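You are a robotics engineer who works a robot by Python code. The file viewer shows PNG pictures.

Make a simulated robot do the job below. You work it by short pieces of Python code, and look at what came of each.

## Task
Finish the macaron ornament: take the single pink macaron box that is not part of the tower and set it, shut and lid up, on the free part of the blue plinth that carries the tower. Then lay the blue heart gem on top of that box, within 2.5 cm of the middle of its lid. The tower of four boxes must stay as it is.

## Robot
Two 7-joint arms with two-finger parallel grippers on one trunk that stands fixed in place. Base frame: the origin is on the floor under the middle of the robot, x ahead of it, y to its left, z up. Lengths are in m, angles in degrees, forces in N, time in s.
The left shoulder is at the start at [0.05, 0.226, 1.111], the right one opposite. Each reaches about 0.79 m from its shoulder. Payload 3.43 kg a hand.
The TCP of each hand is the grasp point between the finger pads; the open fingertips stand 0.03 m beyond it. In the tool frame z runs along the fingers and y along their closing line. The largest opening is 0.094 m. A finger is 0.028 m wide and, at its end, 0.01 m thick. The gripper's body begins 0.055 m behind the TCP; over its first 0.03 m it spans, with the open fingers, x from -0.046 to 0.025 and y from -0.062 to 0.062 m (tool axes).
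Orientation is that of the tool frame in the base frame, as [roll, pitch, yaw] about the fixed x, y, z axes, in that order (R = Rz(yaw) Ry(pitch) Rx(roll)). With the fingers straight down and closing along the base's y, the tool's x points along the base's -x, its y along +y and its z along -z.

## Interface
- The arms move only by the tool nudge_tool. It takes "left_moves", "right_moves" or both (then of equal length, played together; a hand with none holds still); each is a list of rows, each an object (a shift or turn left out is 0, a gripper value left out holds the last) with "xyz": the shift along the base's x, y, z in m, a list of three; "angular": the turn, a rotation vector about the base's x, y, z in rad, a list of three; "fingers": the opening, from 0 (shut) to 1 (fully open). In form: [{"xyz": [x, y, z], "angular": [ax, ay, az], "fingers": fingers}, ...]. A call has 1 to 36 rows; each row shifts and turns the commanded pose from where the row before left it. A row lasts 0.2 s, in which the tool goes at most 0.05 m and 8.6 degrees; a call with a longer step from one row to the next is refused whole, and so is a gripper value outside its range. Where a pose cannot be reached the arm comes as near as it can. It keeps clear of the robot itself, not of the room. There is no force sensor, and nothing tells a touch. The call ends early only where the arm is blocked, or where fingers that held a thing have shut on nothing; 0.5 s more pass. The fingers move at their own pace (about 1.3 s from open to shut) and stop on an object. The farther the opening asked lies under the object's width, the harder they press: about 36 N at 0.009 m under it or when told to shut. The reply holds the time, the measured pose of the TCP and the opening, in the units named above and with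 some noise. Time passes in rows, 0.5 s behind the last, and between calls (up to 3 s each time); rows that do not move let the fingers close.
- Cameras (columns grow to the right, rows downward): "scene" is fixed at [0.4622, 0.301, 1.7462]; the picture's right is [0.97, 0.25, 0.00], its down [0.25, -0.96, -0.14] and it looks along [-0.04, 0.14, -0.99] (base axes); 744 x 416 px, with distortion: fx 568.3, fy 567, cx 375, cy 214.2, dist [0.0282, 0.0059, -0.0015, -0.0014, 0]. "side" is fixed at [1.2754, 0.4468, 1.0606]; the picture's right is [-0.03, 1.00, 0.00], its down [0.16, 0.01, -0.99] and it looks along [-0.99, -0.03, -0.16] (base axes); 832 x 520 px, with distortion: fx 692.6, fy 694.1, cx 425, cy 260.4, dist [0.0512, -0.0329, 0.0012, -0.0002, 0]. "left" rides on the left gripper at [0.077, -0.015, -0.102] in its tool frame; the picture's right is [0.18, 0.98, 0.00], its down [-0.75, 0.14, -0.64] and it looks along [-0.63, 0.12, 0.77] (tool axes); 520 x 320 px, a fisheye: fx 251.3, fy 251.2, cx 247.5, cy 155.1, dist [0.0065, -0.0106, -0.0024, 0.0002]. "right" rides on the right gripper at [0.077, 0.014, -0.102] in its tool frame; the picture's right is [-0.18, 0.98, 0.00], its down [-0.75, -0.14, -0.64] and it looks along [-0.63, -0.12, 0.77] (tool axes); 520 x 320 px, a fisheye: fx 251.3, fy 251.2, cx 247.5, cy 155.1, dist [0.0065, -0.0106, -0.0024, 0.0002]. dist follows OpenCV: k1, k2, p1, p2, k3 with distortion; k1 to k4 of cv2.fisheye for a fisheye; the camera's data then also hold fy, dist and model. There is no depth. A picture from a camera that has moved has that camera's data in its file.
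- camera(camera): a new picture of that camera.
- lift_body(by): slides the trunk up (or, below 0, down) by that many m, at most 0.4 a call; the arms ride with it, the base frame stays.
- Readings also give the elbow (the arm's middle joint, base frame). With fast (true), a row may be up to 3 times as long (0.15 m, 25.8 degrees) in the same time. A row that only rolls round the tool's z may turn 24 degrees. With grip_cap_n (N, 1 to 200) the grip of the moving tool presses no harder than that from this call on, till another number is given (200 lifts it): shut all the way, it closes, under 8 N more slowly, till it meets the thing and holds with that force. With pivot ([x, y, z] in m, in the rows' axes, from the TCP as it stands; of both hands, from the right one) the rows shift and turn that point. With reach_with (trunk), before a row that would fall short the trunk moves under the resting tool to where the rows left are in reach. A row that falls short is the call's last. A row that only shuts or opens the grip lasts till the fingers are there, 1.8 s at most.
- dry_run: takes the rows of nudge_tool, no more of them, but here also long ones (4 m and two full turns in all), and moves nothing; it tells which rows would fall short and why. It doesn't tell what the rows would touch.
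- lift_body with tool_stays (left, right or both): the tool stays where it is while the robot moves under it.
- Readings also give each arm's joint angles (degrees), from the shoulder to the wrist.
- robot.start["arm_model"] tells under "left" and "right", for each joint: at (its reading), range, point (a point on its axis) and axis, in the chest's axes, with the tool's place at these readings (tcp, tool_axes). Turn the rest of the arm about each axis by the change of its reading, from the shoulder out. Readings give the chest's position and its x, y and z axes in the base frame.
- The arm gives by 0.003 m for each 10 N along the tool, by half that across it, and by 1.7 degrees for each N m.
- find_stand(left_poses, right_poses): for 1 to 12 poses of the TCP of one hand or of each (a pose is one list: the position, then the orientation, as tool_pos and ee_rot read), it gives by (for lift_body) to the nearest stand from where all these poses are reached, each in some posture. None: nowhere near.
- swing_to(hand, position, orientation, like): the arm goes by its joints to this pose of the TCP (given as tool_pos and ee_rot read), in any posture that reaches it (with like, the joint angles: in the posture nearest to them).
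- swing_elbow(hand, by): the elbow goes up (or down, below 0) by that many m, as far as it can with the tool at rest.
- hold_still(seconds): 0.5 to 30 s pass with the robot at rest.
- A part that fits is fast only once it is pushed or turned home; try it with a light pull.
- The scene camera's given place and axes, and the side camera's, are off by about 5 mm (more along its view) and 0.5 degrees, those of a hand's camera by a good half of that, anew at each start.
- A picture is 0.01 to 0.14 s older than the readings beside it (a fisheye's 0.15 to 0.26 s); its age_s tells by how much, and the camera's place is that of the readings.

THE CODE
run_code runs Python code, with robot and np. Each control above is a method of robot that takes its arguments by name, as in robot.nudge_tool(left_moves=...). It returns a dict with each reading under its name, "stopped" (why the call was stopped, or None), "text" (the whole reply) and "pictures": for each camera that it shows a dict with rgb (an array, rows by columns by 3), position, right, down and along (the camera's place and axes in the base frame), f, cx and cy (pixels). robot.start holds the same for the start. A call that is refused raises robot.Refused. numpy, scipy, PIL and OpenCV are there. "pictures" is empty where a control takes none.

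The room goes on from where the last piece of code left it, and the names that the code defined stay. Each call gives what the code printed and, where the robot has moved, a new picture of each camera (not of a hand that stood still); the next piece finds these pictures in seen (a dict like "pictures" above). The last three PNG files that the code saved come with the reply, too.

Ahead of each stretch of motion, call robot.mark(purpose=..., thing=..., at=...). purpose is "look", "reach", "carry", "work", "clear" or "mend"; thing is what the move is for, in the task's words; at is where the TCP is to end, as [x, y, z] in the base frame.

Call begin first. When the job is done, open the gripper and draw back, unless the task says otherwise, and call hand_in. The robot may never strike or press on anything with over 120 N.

Request:
begin()

```text
The code runs in /workdir/runs/start0.
t: 0.0
left_tool_pos: [0.324, 0.4691, 1.0096]
left_ee_rot: [180.0, -0.1, 179.8]
left_opening: 0.0939
left_joint angles: [20.6, 110.5, -18.9, 109.5, 109.1, -86.4, 11.9]
left_elbow: [0.033, 0.5132, 1.2127]
right_tool_pos: [0.4065, 0.0509, 1.0368]
right_ee_rot: [179.9, 0.0, 179.9]
right_opening: 0.0938
right_joint angles: [97.9, 4.4, -77.9, 85.5, -82.9, 103.2, -97.2]
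right_elbow: [0.3521, -0.2272, 1.1586]
trunk travel left (down, up): [-0.138, 0.128]
chest position: [0.0001, 0.0001, 1.1116]
chest axes: [[1.0, -0.0002, 0.0], [0.0002, 1.0, 0.0], [0.0, 0.0, 1.0]]
at 0 s; pictures: scene, right, left, side
```

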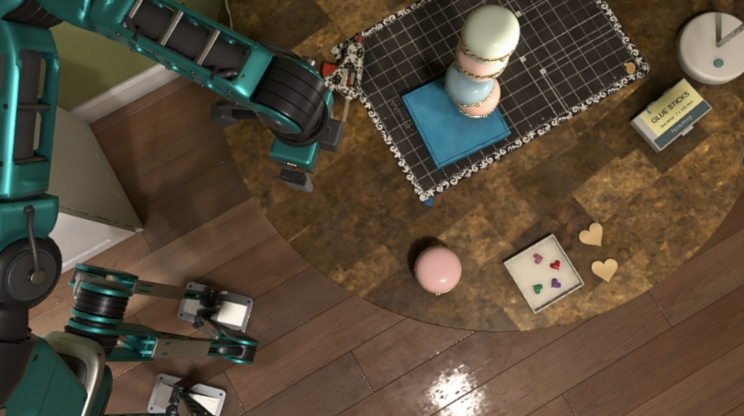

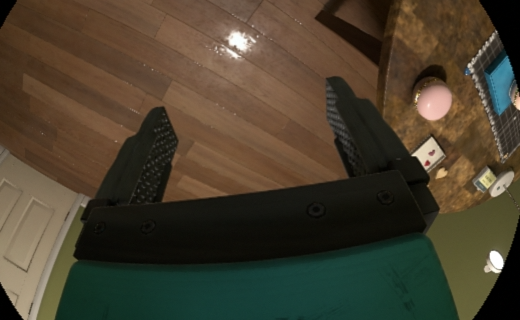

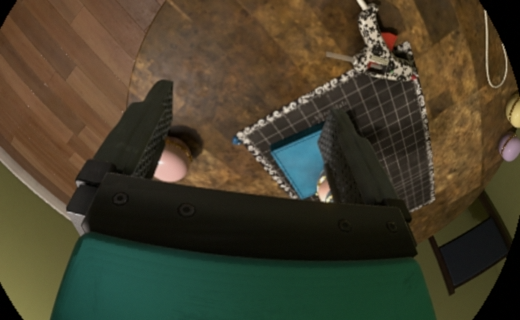

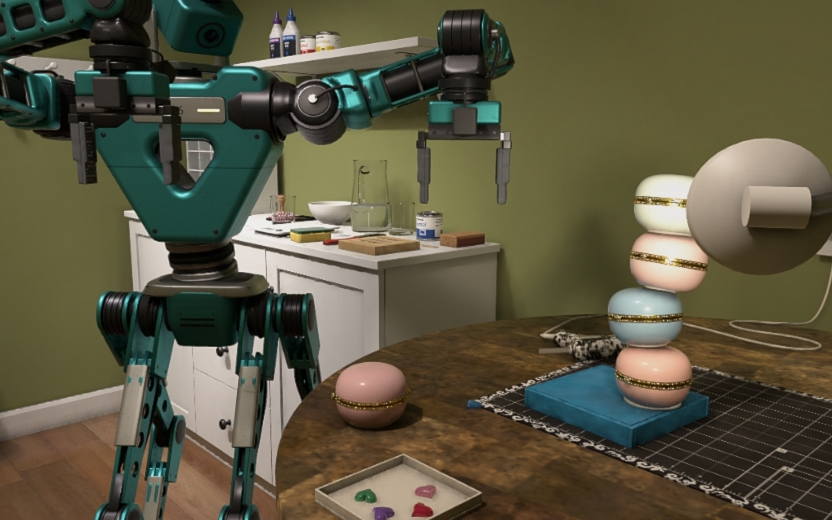

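```python
from PIL import Image
import cv2
S=robot.start
print(S.keys())
P=S['pictures']
for k,v in P.items():
    print(k,{a:b for a,b in v.items() if a!='rgb'})
def crop(p,box,s,name):
    im=Image.fromarray(np.asarray(p['rgb']).astype(np.uint8)).crop(box)
    im=im.resize((im.width*s,im.height*s),Image.BICUBIC); im.save(name)
crop(P['scene'],(380,0,580,320),4,'a.png')
crop(P['side'],(300,330,560,450),5,'b.png')
crop(P['side'],(490,150,750,470),4,'c.png')
print(S['arm_model'])
```

```text
dict_keys(['stopped', 'text', 't', 'left_tool_pos', 'left_ee_rot', 'left_opening', 'left_joint angles', 'left_elbow', 'right_tool_pos', 'right_ee_rot', 'right_opening', 'right_joint angles', 'right_elbow', 'trunk travel left (down, up)', 'chest position', 'chest axes', 'pictures', 'arm_model'])
scene {'position': array([0.4622, 0.301 , 1.7462]), 'right': array([0.9679, 0.2514, 0.    ]), 'down': array([ 0.2488, -0.9578, -0.1438]), 'along': array([-0.0362,  0.1392, -0.9896]), 'f': 568.3, 'cx': 375.0, 'cy': 214.2, 'fy': 567.0, 'dist': array([ 0.0282,  0.0059, -0.0015, -0.0014,  0.    ]), 'model': 'radial', 'age_s': 0.033}
right {'position': array([0.3296, 0.0633, 1.1367]), 'right': array([0.185 , 0.9827, 0.0013]), 'down': array([ 0.7538, -0.1427,  0.6414]), 'along': array([ 0.6306, -0.1176, -0.7672]), 'f': 251.3, 'cx': 247.5, 'cy': 155.1, 'fy': 251.2, 'dist': array([ 0.0065, -0.0106, -0.0024,  0.0002]), 'model': 'fisheye', 'age_s': 0.179}
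left {'position': array([0.2474, 0.455 , 1.1123]), 'right': array([-1.830e-01,  9.831e-01,  5.000e-04]), 'down': array([0.7545, 0.14  , 0.6412]), 'along': array([ 0.6303,  0.1178, -0.7674]), 'f': 251.3, 'cx': 247.5, 'cy': 155.1, 'fy': 251.2, 'dist': array([ 0.0065, -0.0106, -0.0024,  0.0002]), 'model': 'fisheye', 'age_s': 0.209}
side {'position': array([1.2754, 0.4468, 1.0606]), 'right': array([-0.0333,  0.9994,  0.    ]), 'down': array([ 0.1648,  0.0055, -0.9863]), 'along': array([-0.9858, -0.0328, -0.1649]), 'f': 692.6, 'cx': 425.0, 'cy': 260.4, 'fy': 694.1, 'dist': array([ 0.0512, -0.0329,  0.0012, -0.0002,  0.    ]), 'model': 'radial', 'age_s': 0.048}
{'left': {'at': [20.64, 110.55, -18.85, 109.54, 109.08, -86.43, 11.87], 'range': [[-66.0, 170.0], [-23.0, 147.0], [-147.0, 147.0], [2.0, 144.0], [-164.0, 164.0], [-115.0, 115.0], [-172.0, 172.0]], 'point': [[0.05, 0.1612, 0.0], [0.05, 0.2256, 0.0], [0.0387, 0.311, 0.0299], [0.0323, 0.5124, 0.1008], [0.1284, 0.5114, 0.1015], [0.3237, 0.4701, 0.089], [0.3237, 0.4701, 0.034]], 'axis': [[0.0, -1.0, 0.0], [0.9358, 0.0, 0.3525], [0.1237, -0.9364, -0.3285], [0.01, 0.3322, -0.9432], [-0.9765, 0.2062, 0.0623], [-0.2066, -0.9784, -0.0002], [0.0, -0.0002, 1.0]], 'slides': [False, False, False, False, False, False, False], 'tcp': [0.3237, 0.4702, -0.101], 'tool_axes': [[-1.0, 0.0009, 0.0], [0.0009, 1.0, 0.0002], [0.0, 0.0002, -1.0]]}, 'right': {'at': [97.91, 4.39, -77.9, 85.53, -82.93, 103.18, -97.2], 'range': [[-66.0, 170.0], [-23.0, 147.0], [-147.0, 147.0], [2.0, 144.0], [-164.0, 164.0], [-115.0, 115.0], [-172.0, 172.0]], 'point': [[0.05, -0.1612, 0.0], [0.05, -0.2256, 0.0], [0.14, -0.2326, 0.0125], [0.3509, -0.2294, 0.046], [0.382, -0.1416, 0.0699], [0.4065, 0.0516, 0.1155], [0.4065, 0.0516, 0.0605]], 'axis': [[0.0, -1.0, 0.0],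 [0.1376, 0.0, -0.9905], [0.9876, -0.0766, 0.1372], [-0.1504, -0.209, 0.9663], [0.1222, 0.966, 0.228], [-0.9921, 0.1255, 0.0], [0.0, 0.0, -1.0]], 'slides': [False, False, False, False, False, False, False], 'tcp': [0.4065, 0.0516, -0.0745], 'tool_axes': [[-1.0, 0.0001, 0.0], [0.0001, 1.0, 0.0], [0.0, 0.0, -1.0]]}}
at 0 s; pictures: a.png, b.png, c.png
```

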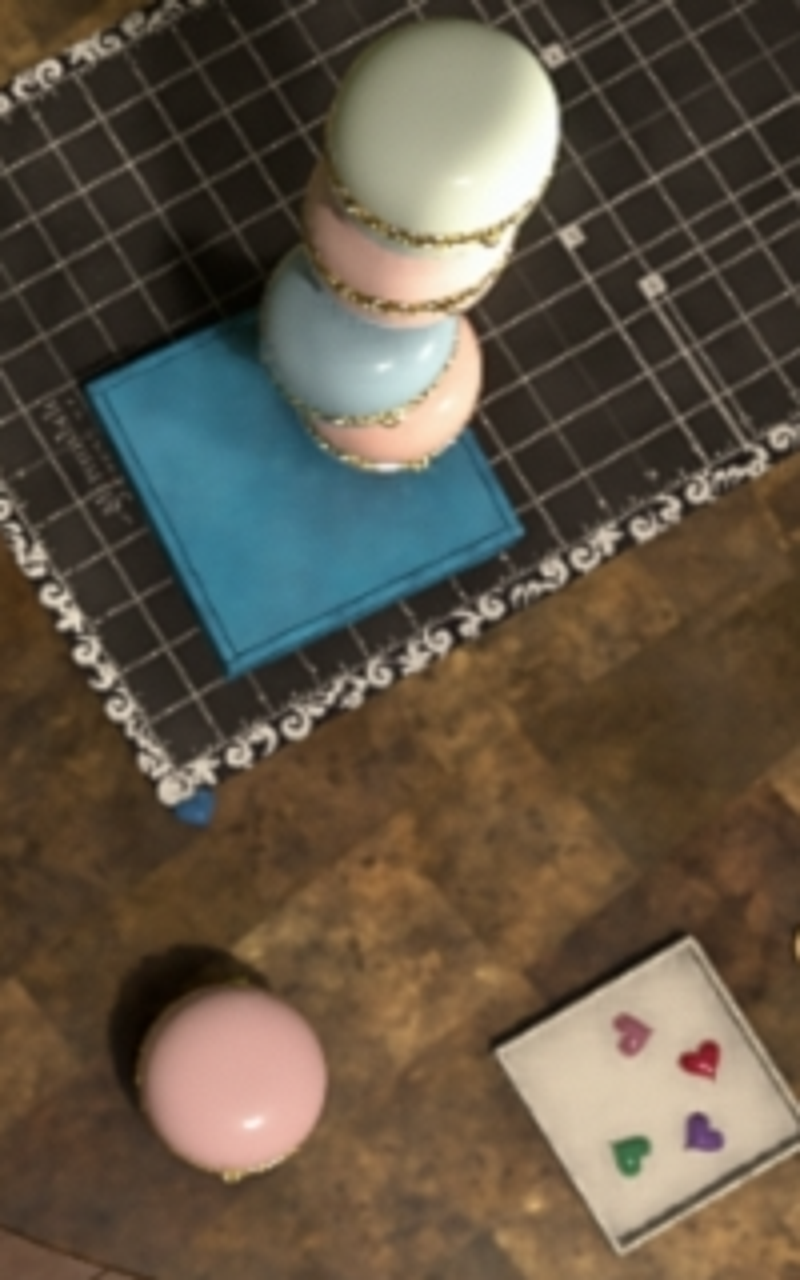

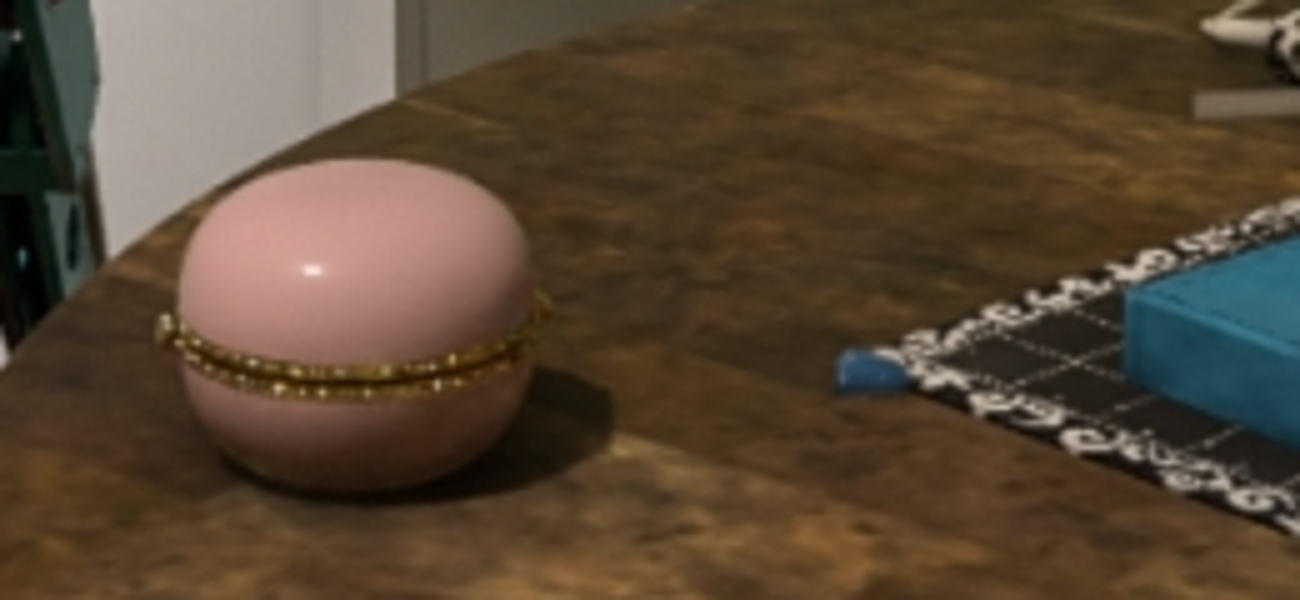

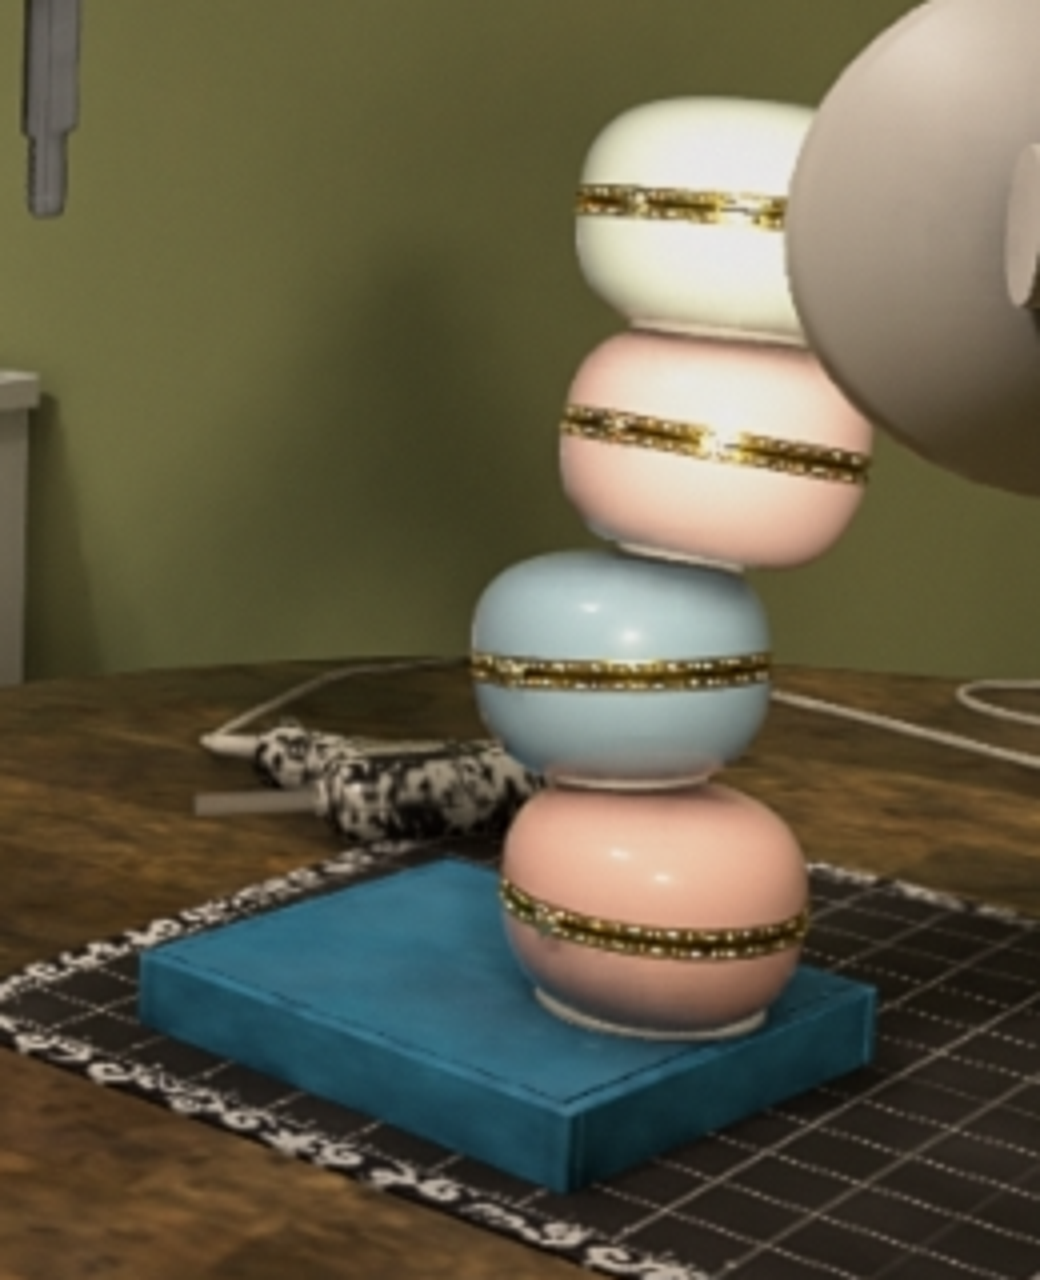

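```python
def Kof(p): return np.array([[p['f'],0,p['cx']],[0,p.get('fy',p['f']),p['cy']],[0,0,1.]])
def Rof(p): return np.array([p['right'],p['down'],p['along']]).T
def ray(p,uv):
    a=np.array(uv,float).reshape(1,1,2)
    if p['model']=='fisheye': n=cv2.fisheye.undistortPoints(a,Kof(p),np.array(p['dist'],float))
    else: n=cv2.undistortPoints(a,Kof(p),np.array(p['dist'],float))
    d=Rof(p)@np.array([*n.ravel(),1]); return np.array(p['position'],float),d/np.linalg.norm(d)
def proj(p,X):
    X=np.atleast_2d(np.array(X,float)); c=(X-p['position'])@Rof(p)
    if p['model']=='fisheye': u,_=cv2.fisheye.projectPoints(c.reshape(-1,1,3),np.zeros(3),np.zeros(3),Kof(p),np.array(p['dist'],float))
    else: u,_=cv2.projectPoints(c.reshape(-1,1,3),np.zeros(3),np.zeros(3),Kof(p),np.array(p['dist'],float))
    return u.reshape(-1,2)
def tri(*obs):
    A=np.zeros((3,3));b=np.zeros(3);rs=[ray(p,uv) for p,uv in obs]
    for o,d in rs:
        M=np.eye(3)-np.outer(d,d);A+=M;b+=M@o
    X=np.linalg.solve(A,b)
    return X,[round(float(np.linalg.norm(np.cross(X-o,d))),4) for o,d in rs]
def onz(p,uv,z):
    o,d=ray(p,uv); return o+d*(z-o[2])/d[2]
np.set_printoptions(precision=4,suppress=True)
sc,sd,lf,rt=P['scene'],P['side'],P['left'],P['right']
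A=lambda x,y:(380+x/4-.5,y/4-.5)
B=lambda x,y:(300+x/5-.5,330+y/5-.5)
C=lambda x,y:(490+x/4-.5,150+y/4-.5)
print('plinth near', tri((sc,A(229,668)),(sd,C(142,957))))
print('plinth +x', tri((sc,A(522,528)),(sd,C(572,1112))))
print('plinth -x', tri((sc,A(85,385)),(sd,C(445,858))))
print('gem', tri((sc,A(196,806)),(sd,B(870,368))))
print('box', tri((sc,A(233,1082)),(sd,B(355,325))))
print('tray', tri((sc,A(497,1050)),(sd,(404,455))),tri((sc,A(692,937)),(sd,(481,492))),tri((sc,A(622,1253)),(sd,(316,490))))
crop(lf,(130,90,370,230),5,'a.png')
crop(rt,(390,20,520,200),6,'b.png')
crop(sc,(400,180,480,310),9,'c.png')
```

```text
plinth near (array([0.5093, 0.54  , 0.7849]), [0.0038, 0.0038])
plinth +x (array([0.6175, 0.6328, 0.786 ]), [0.0032, 0.0032])
plinth -x (array([0.4176, 0.6463, 0.7866]), [0.0046, 0.0046])
gem (array([0.511 , 0.481 , 0.7673]), [0.0037, 0.0037])
box (array([0.5532, 0.3667, 0.7916]), [0.0035, 0.0035])
tray (array([0.6607, 0.4098, 0.7729]), [0.0033, 0.0033]) (array([0.7303, 0.4784, 0.7741]), [0.0029, 0.0029]) (array([0.7304, 0.3398, 0.7734]), [0.003, 0.003])
at 0 s; pictures: a.png, b.png, c.png
```

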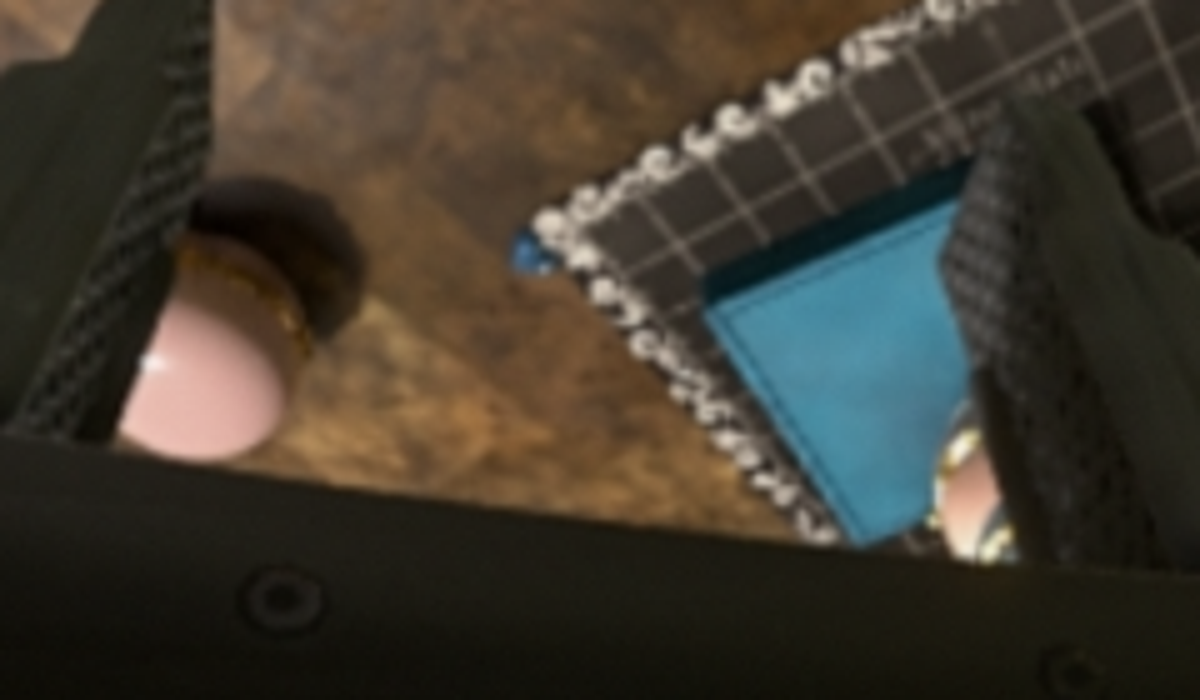

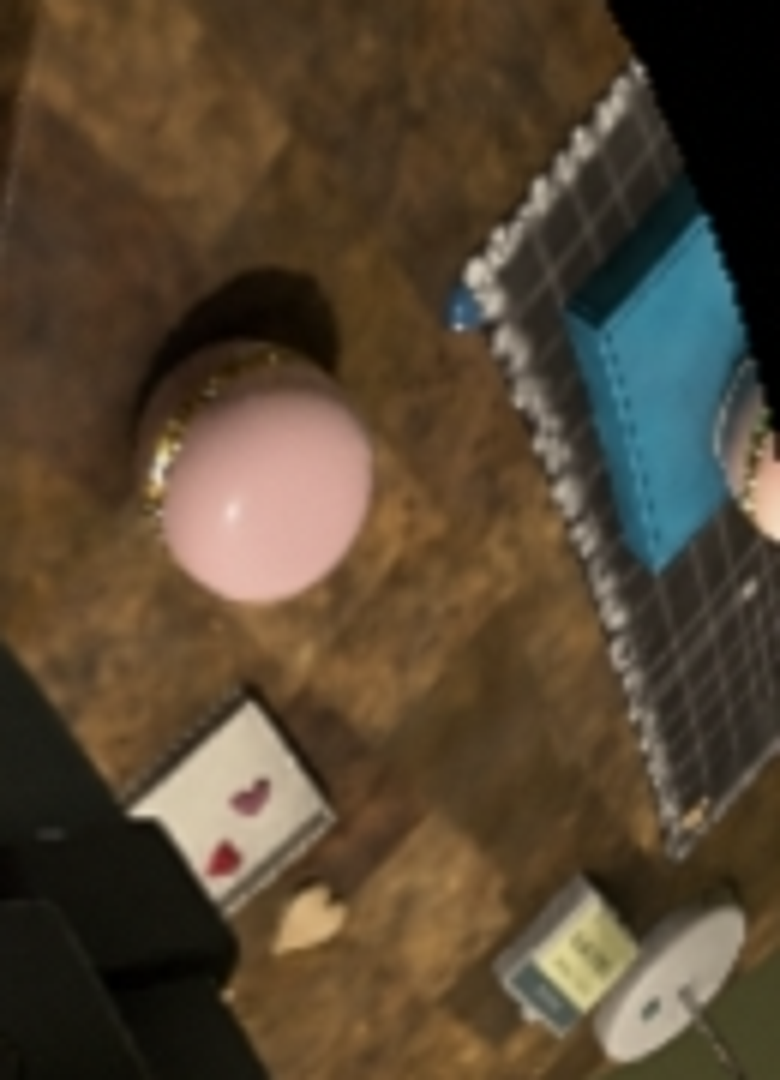

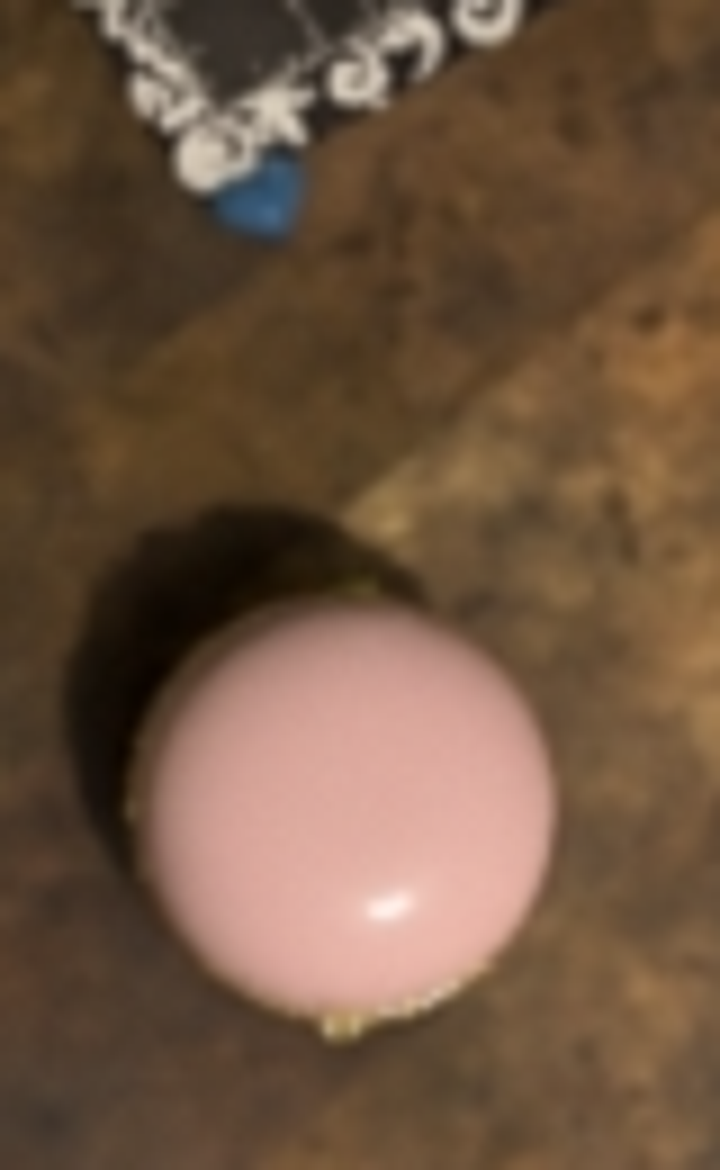

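```python
def avg(cam,n=6):
    ps=[robot.camera(camera=cam)['pictures'][cam] for _ in range(n)]
    p=dict(ps[-1]); p['rgb']=np.mean([q['rgb'].astype(float) for q in ps],0)
    for k in ('position','right','down','along'): p[k]=np.mean([q[k] for q in ps],0)
    return p
sc0,sd0,lf0,rt0=[avg(c) for c in ('scene','side','left','right')]
def crop(p,box,s,name,gamma=1.0,pts=None):
    a=(np.clip(np.asarray(p['rgb'],float)/255,0,1)**gamma*255).astype(np.uint8)
    im=Image.fromarray(a).crop(box)
    im=np.array(im.resize((im.width*s,im.height*s),Image.BICUBIC))
    if pts is not None:
        for u,v in proj(p,pts):
            if abs(u)<5000 and abs(v)<5000: cv2.circle(im,(int(round((u+.5-box[0])*s)),int(round((v+.5-box[1])*s))),2,(255,0,0),-1)
    Image.fromarray(im).save(name)
L=np.array([0.3237,0.4702,1.0106]);Rr=np.array([0.4065,0.0516,1.0371])
pts=[T+[dx,sy*dy,-0.03] for T in (L,Rr) for dx in (0,) for sy in (-1,1) for dy in (0.047,0.057)]
crop(sd0,(390,0,540,220),5,'a.png',0.7,pts)
crop(sd0,(50,50,210,200),6,'b.png',0.7,pts)
crop(sc0,(190,50,370,210),6,'c.png',0.7,pts)
print(lf0['position'],rt0['position'])
```

```text
[0.2474 0.455  1.1123] [0.3296 0.0633 1.1367]
at 0 s; pictures: a.png, b.png, c.png
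```

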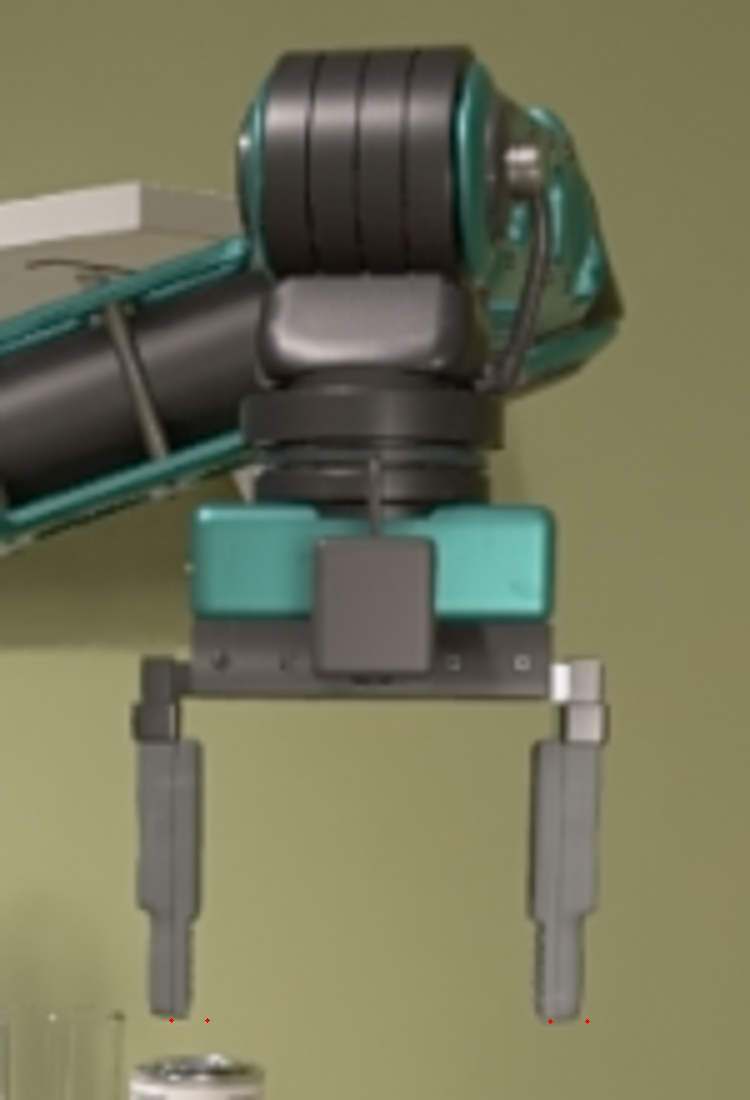

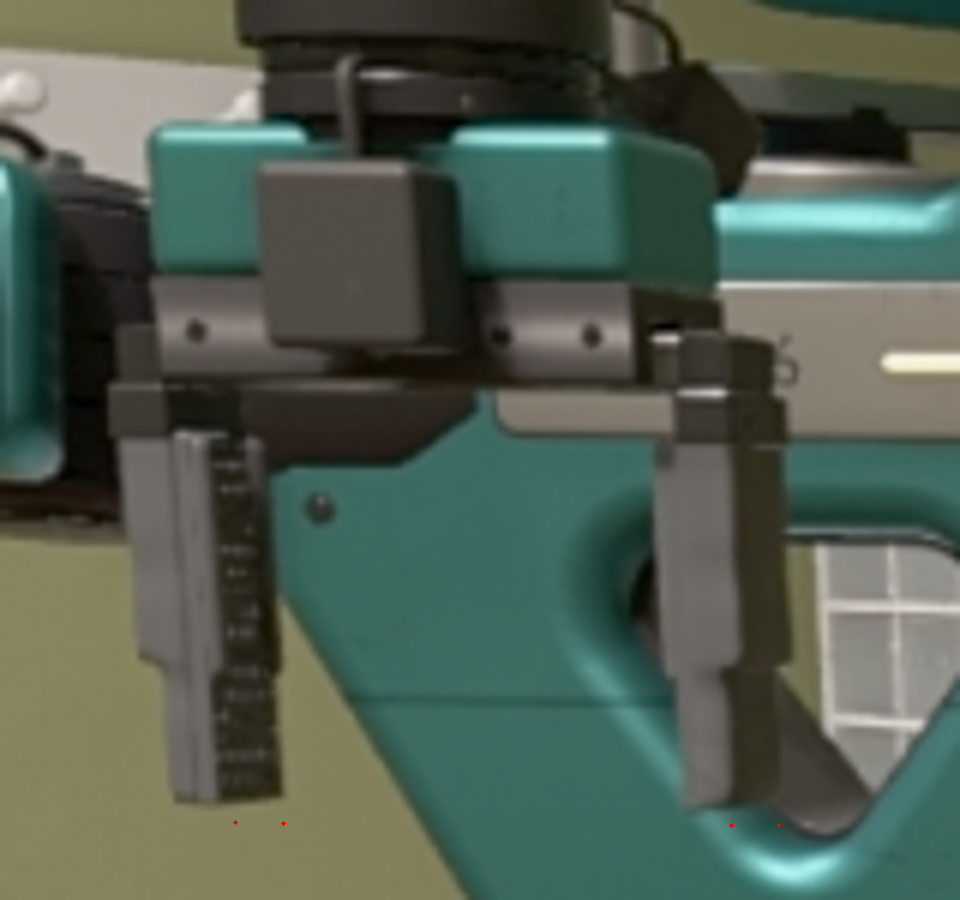

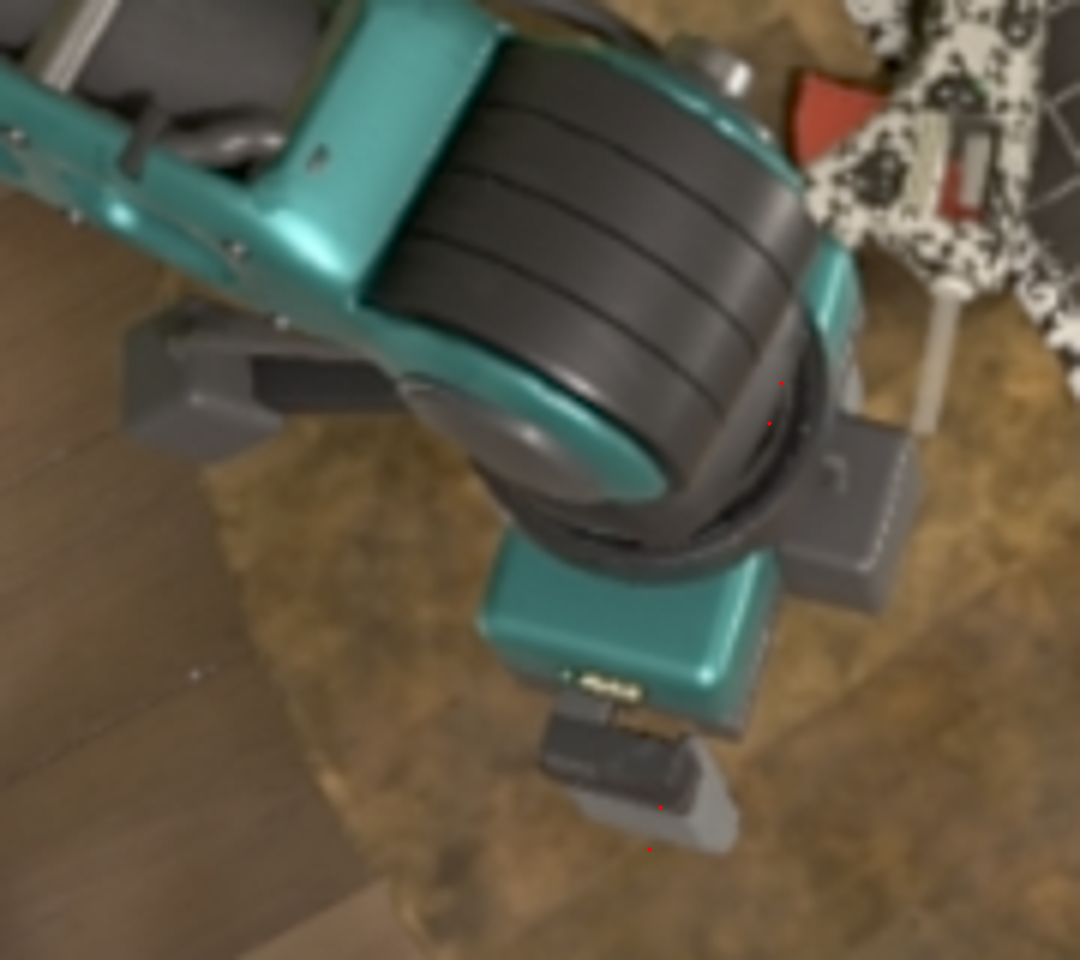

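```python
def ortho(p,z,xr,yr,res):
    xs=np.arange(xr[0],xr[1],res);ys=np.arange(yr[1],yr[0],-res)
    X,Y=np.meshgrid(xs,ys);u=proj(p,np.c_[X.ravel(),Y.ravel(),np.full(X.size,z)]).astype(np.float32)
    return cv2.remap(np.asarray(p['rgb'],np.float32),u[:,0].reshape(X.shape),u[:,1].reshape(X.shape),cv2.INTER_CUBIC)
def sv(a,n,g=0.7): Image.fromarray((np.clip(a/255,0,1)**g*255).astype(np.uint8)).save(n)
crop(lf0,(220,0,460,220),5,'a.png',0.8)
crop(sc0,(310,0,550,220),5,'b.png',0.8)
crop(sd0,(450,320,730,480),5,'c.png',0.8)
```

```text
at 0 s; pictures: a.png, b.png, c.png
```

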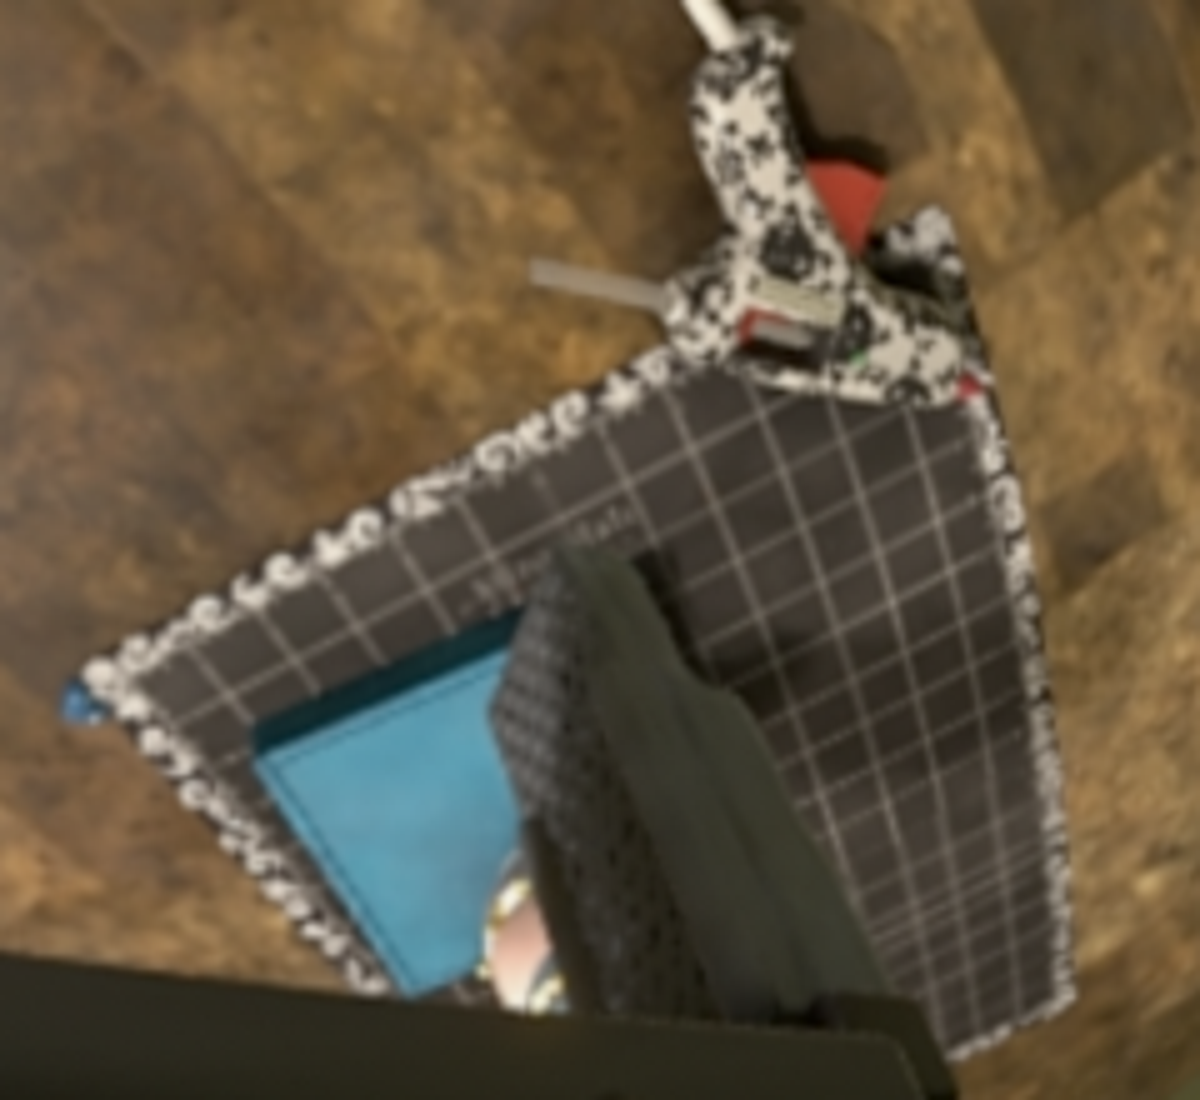

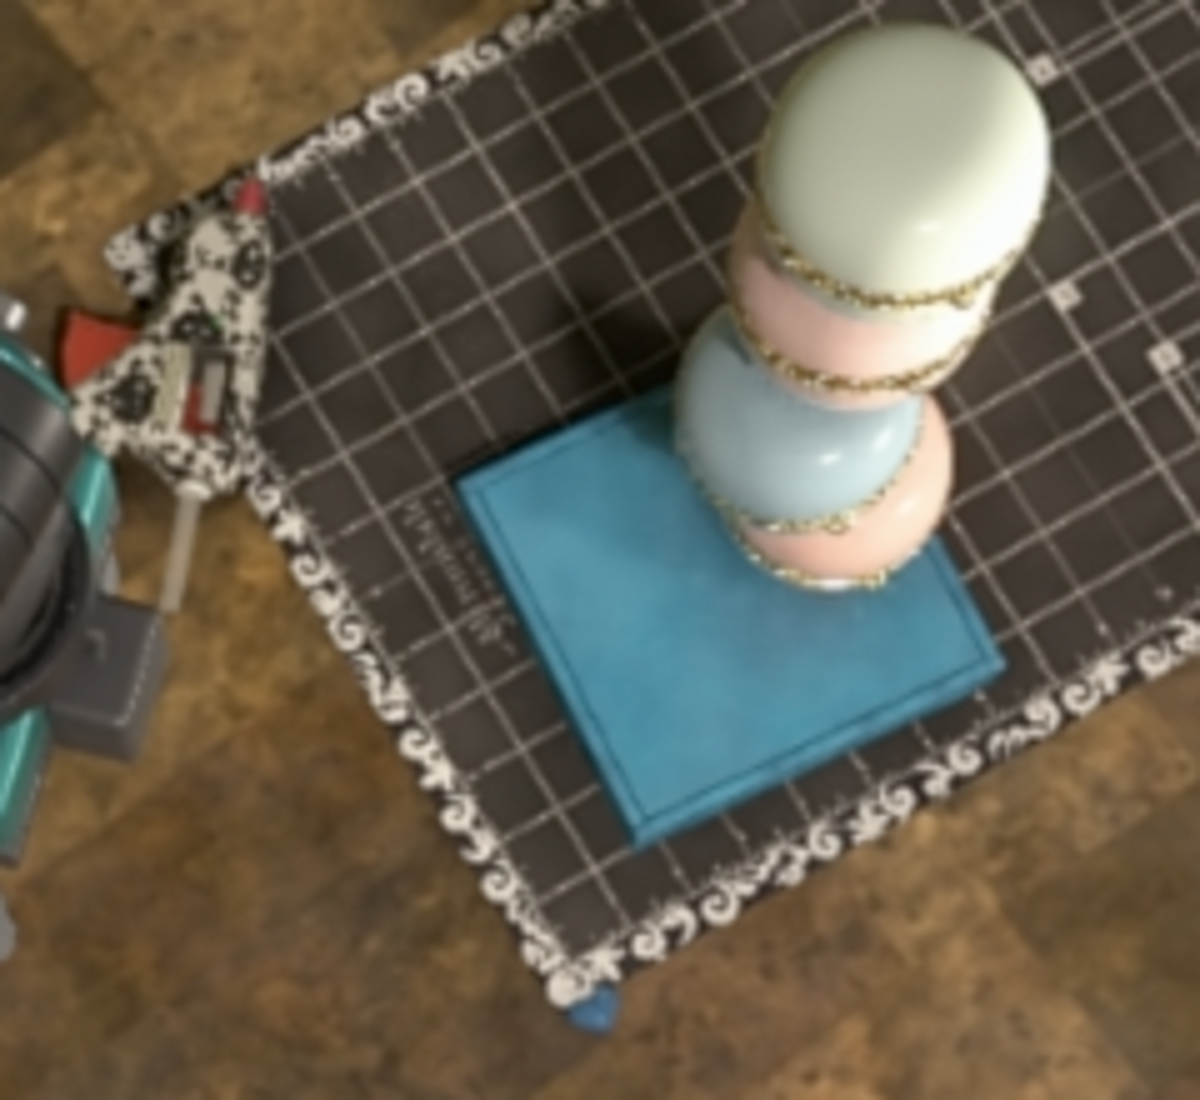

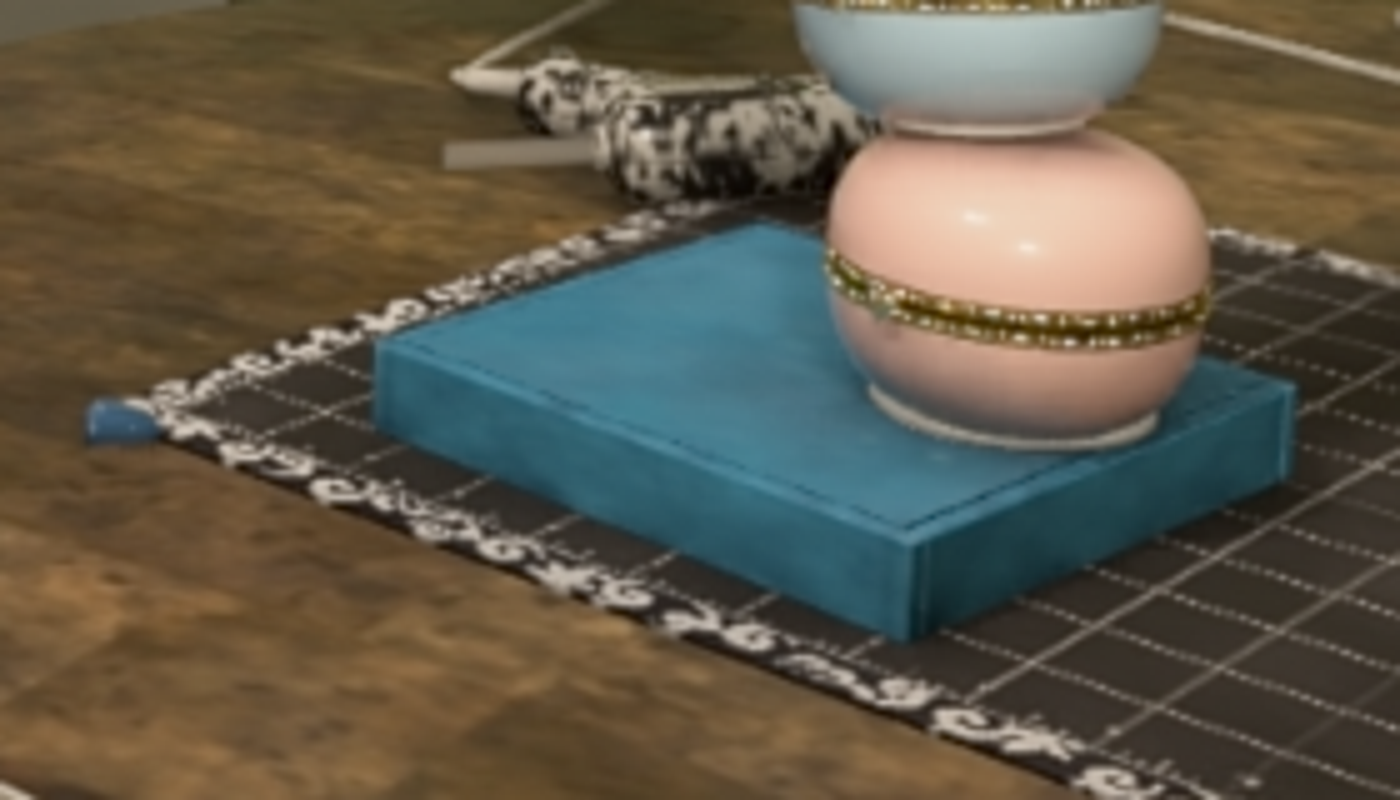

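```python
from scipy.optimize import least_squares
from scipy.spatial.transform import Rotation as Rot
def cp(x0,y0,s): return lambda x,y:(x0+x/s-.5,y0+y/s-.5)
l_=cp(220,0,5);s_=cp(310,0,5);d_=cp(450,320,5);r_=cp(390,20,6)
def corr(p,e):
    q=dict(p);R=Rof(p);q['position']=np.array(p['position'])+R@e[:3]
    R2=R@Rot.from_rotvec(e[3:]).as_matrix();q['right'],q['down'],q['along']=R2.T;return q
pics={'sc':(sc0,0),'sd':(sd0,1),'lf':(lf0,2),'rt':(rt0,3)}
obs={
'pn':[('lf',l_(256,757)),('sc',s_(637,836)),('sd',d_(377,345)),('rt',r_(597,327))],
'px':[('lf',l_(411,997)),('sc',s_(1005,655)),('sd',d_(912,541)),('rt',r_(656,570))],
'pm':[('sc',s_(457,483)),('sd',d_(762,221))],
'stick':[('lf',l_(532,272)),('sc',s_(168,610)),('sd',d_(444,156))],
'g11':[('lf',l_(231,694)),('sc',s_(590,870)),('sd',d_(325,414))],
'gem':[('lf',l_(83,702)),('sc',s_(594,1008)),('sd',d_(122,419)),('rt',r_(463,308))],
'blob':[('lf',l_(100,675)),('sc',s_(565,986))],
'noz':[('lf',l_(980,388)),('sc',s_(254,183))],
'trig':[('lf',l_(885,183)),('sc',s_(72,313))],
't1':[('sc',A(497,1050)),('sd',(404,455)),('rt',r_(246,692))],
't2':[('sc',A(692,937)),('sd',(481,492)),('rt',r_(335,818))],
't3':[('sc',A(622,1253)),('sd',(316,490))],
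'mc':[('sc',(650,70)),('rt',r_(678,858))],
}
L=np.array([0.324,0.4695,1.010])
known=[('sd',cp(390,0,5)(169,1016),L+[0,-.052,-.03],.6),('sd',cp(390,0,5)(557,1019),L+[0,.052,-.03],.6),
('sd',cp(50,50,6)(229,800),Rr+[0,-.052,-.03],.7),('sd',cp(50,50,6)(732,806),Rr+[0,.052,-.03],.7),
('sc',cp(190,50,6)(695,848),L+[0,-.057,-.03],1.5),('sc',cp(190,50,6)(600,668),L+[0,-.048,.105],1.5)]
def BA():
    names=list(obs);X0=[tri(*[(pics[c][0],uv) for c,uv in obs[n]])[0] for n in names]
    sig=np.array([[.004,.004,.007,.007,.007,.007]]*2+[[.002,.002,.004,.005,.005,.005]]*2)
    def f(v):
        E=v[:24].reshape(4,6);X=dict(zip(names,v[24:].reshape(-1,3)));Q={k:corr(p,E[i]) for k,(p,i) in pics.items()}
        r=[(E/sig).ravel()]
        for n in names:
            for c,uv in obs[n]: r.append((proj(Q[c],X[n])[0]-uv)/.6)
        for c,uv,Y,s in known: r.append((proj(Q[c],Y)[0]-uv)/s)
        r.append(np.array([X['pn'][2]-X['px'][2],X['pn'][2]-X['pm'][2],X['t1'][2]-X['t2'][2],X['t1'][2]-X['t3'][2],X['g11'][2]-X['blob'][2],X['g11'][2]-X['mc'][2]])/.0005)
        return np.concatenate(r)
    s=least_squares(f,np.r_[np.zeros(24),np.ravel(X0)],loss='soft_l1',x_scale=.005)
    E=s.x[:24].reshape(4,6);X=dict(zip(names,s.x[24:].reshape(-1,3)))
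    print(E,'rms',np.sqrt(np.mean(s.fun**2)),np.abs(s.fun).max())
    for n in names: print(n,X[n])
    return E,X
E,X=BA()
scC,sdC=corr(sc0,E[0]),corr(sd0,E[1])
print('far',onz(sdC,d_(1297,384),X['pn'][2]))
print('box', tri((scC,A(233,1082)),(sdC,B(355,325))))
for n,a,b in [('t1',s_(840,478),C(654,908)),('t2',s_(797,412),C(622,665)),('t3',s_(862,262),C(715,445)),('t4',s_(903,168),C(728,208))]:
    print(n,tri((scC,a),(sdC,b)))
crop(sd0,(325,350,425,440),11,'a.png',0.7)
crop(sd0,(455,390,505,420),20,'b.png',0.7)
crop(sc0,(410,185,446,215),28,'c.png',0.7)
```

```text
[[-0.0014  0.0005 -0.0009 -0.0011 -0.008  -0.004 ]
 [ 0.0012  0.0012  0.004  -0.0003  0.003  -0.0056]
 [-0.0002 -0.0011  0.0007  0.0031 -0.0014 -0.0009]
 [ 0.0006  0.0001 -0.0009  0.0005 -0.0022  0.0025]] rms 0.5352917824923122 1.9830936889363215
pn [0.5006 0.541  0.7819]
px [0.6095 0.6347 0.7821]
pm [0.4084 0.6489 0.7821]
stick [0.3214 0.5801 0.7726]
g11 [0.4897 0.5307 0.7603]
gem [0.5022 0.482  0.7625]
blob [0.4907 0.4865 0.7604]
noz [0.3094 0.7404 0.7777]
trig [0.2598 0.6758 0.7778]
t1 [0.6528 0.4103 0.7687]
t2 [0.7223 0.4797 0.7692]
t3 [0.7229 0.34   0.7687]
mc [0.8286 0.8159 0.7603]
far [0.5153 0.7439 0.7819]
box (array([0.5451, 0.367 , 0.7872]), [0.0001, 0.0001])
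t1 (array([0.5367, 0.6739, 0.8104]), [0.0009, 0.0009])
t2 (array([0.5134, 0.6679, 0.872 ]), [0.0015, 0.0015])
t3 (array([0.517 , 0.69  , 0.9352]), [0.0003, 0.0003])
t4 (array([0.5173, 0.6889, 0.9993]), [0.0, 0.0])
at 0 s; pictures: a.png, b.png, c.png
```

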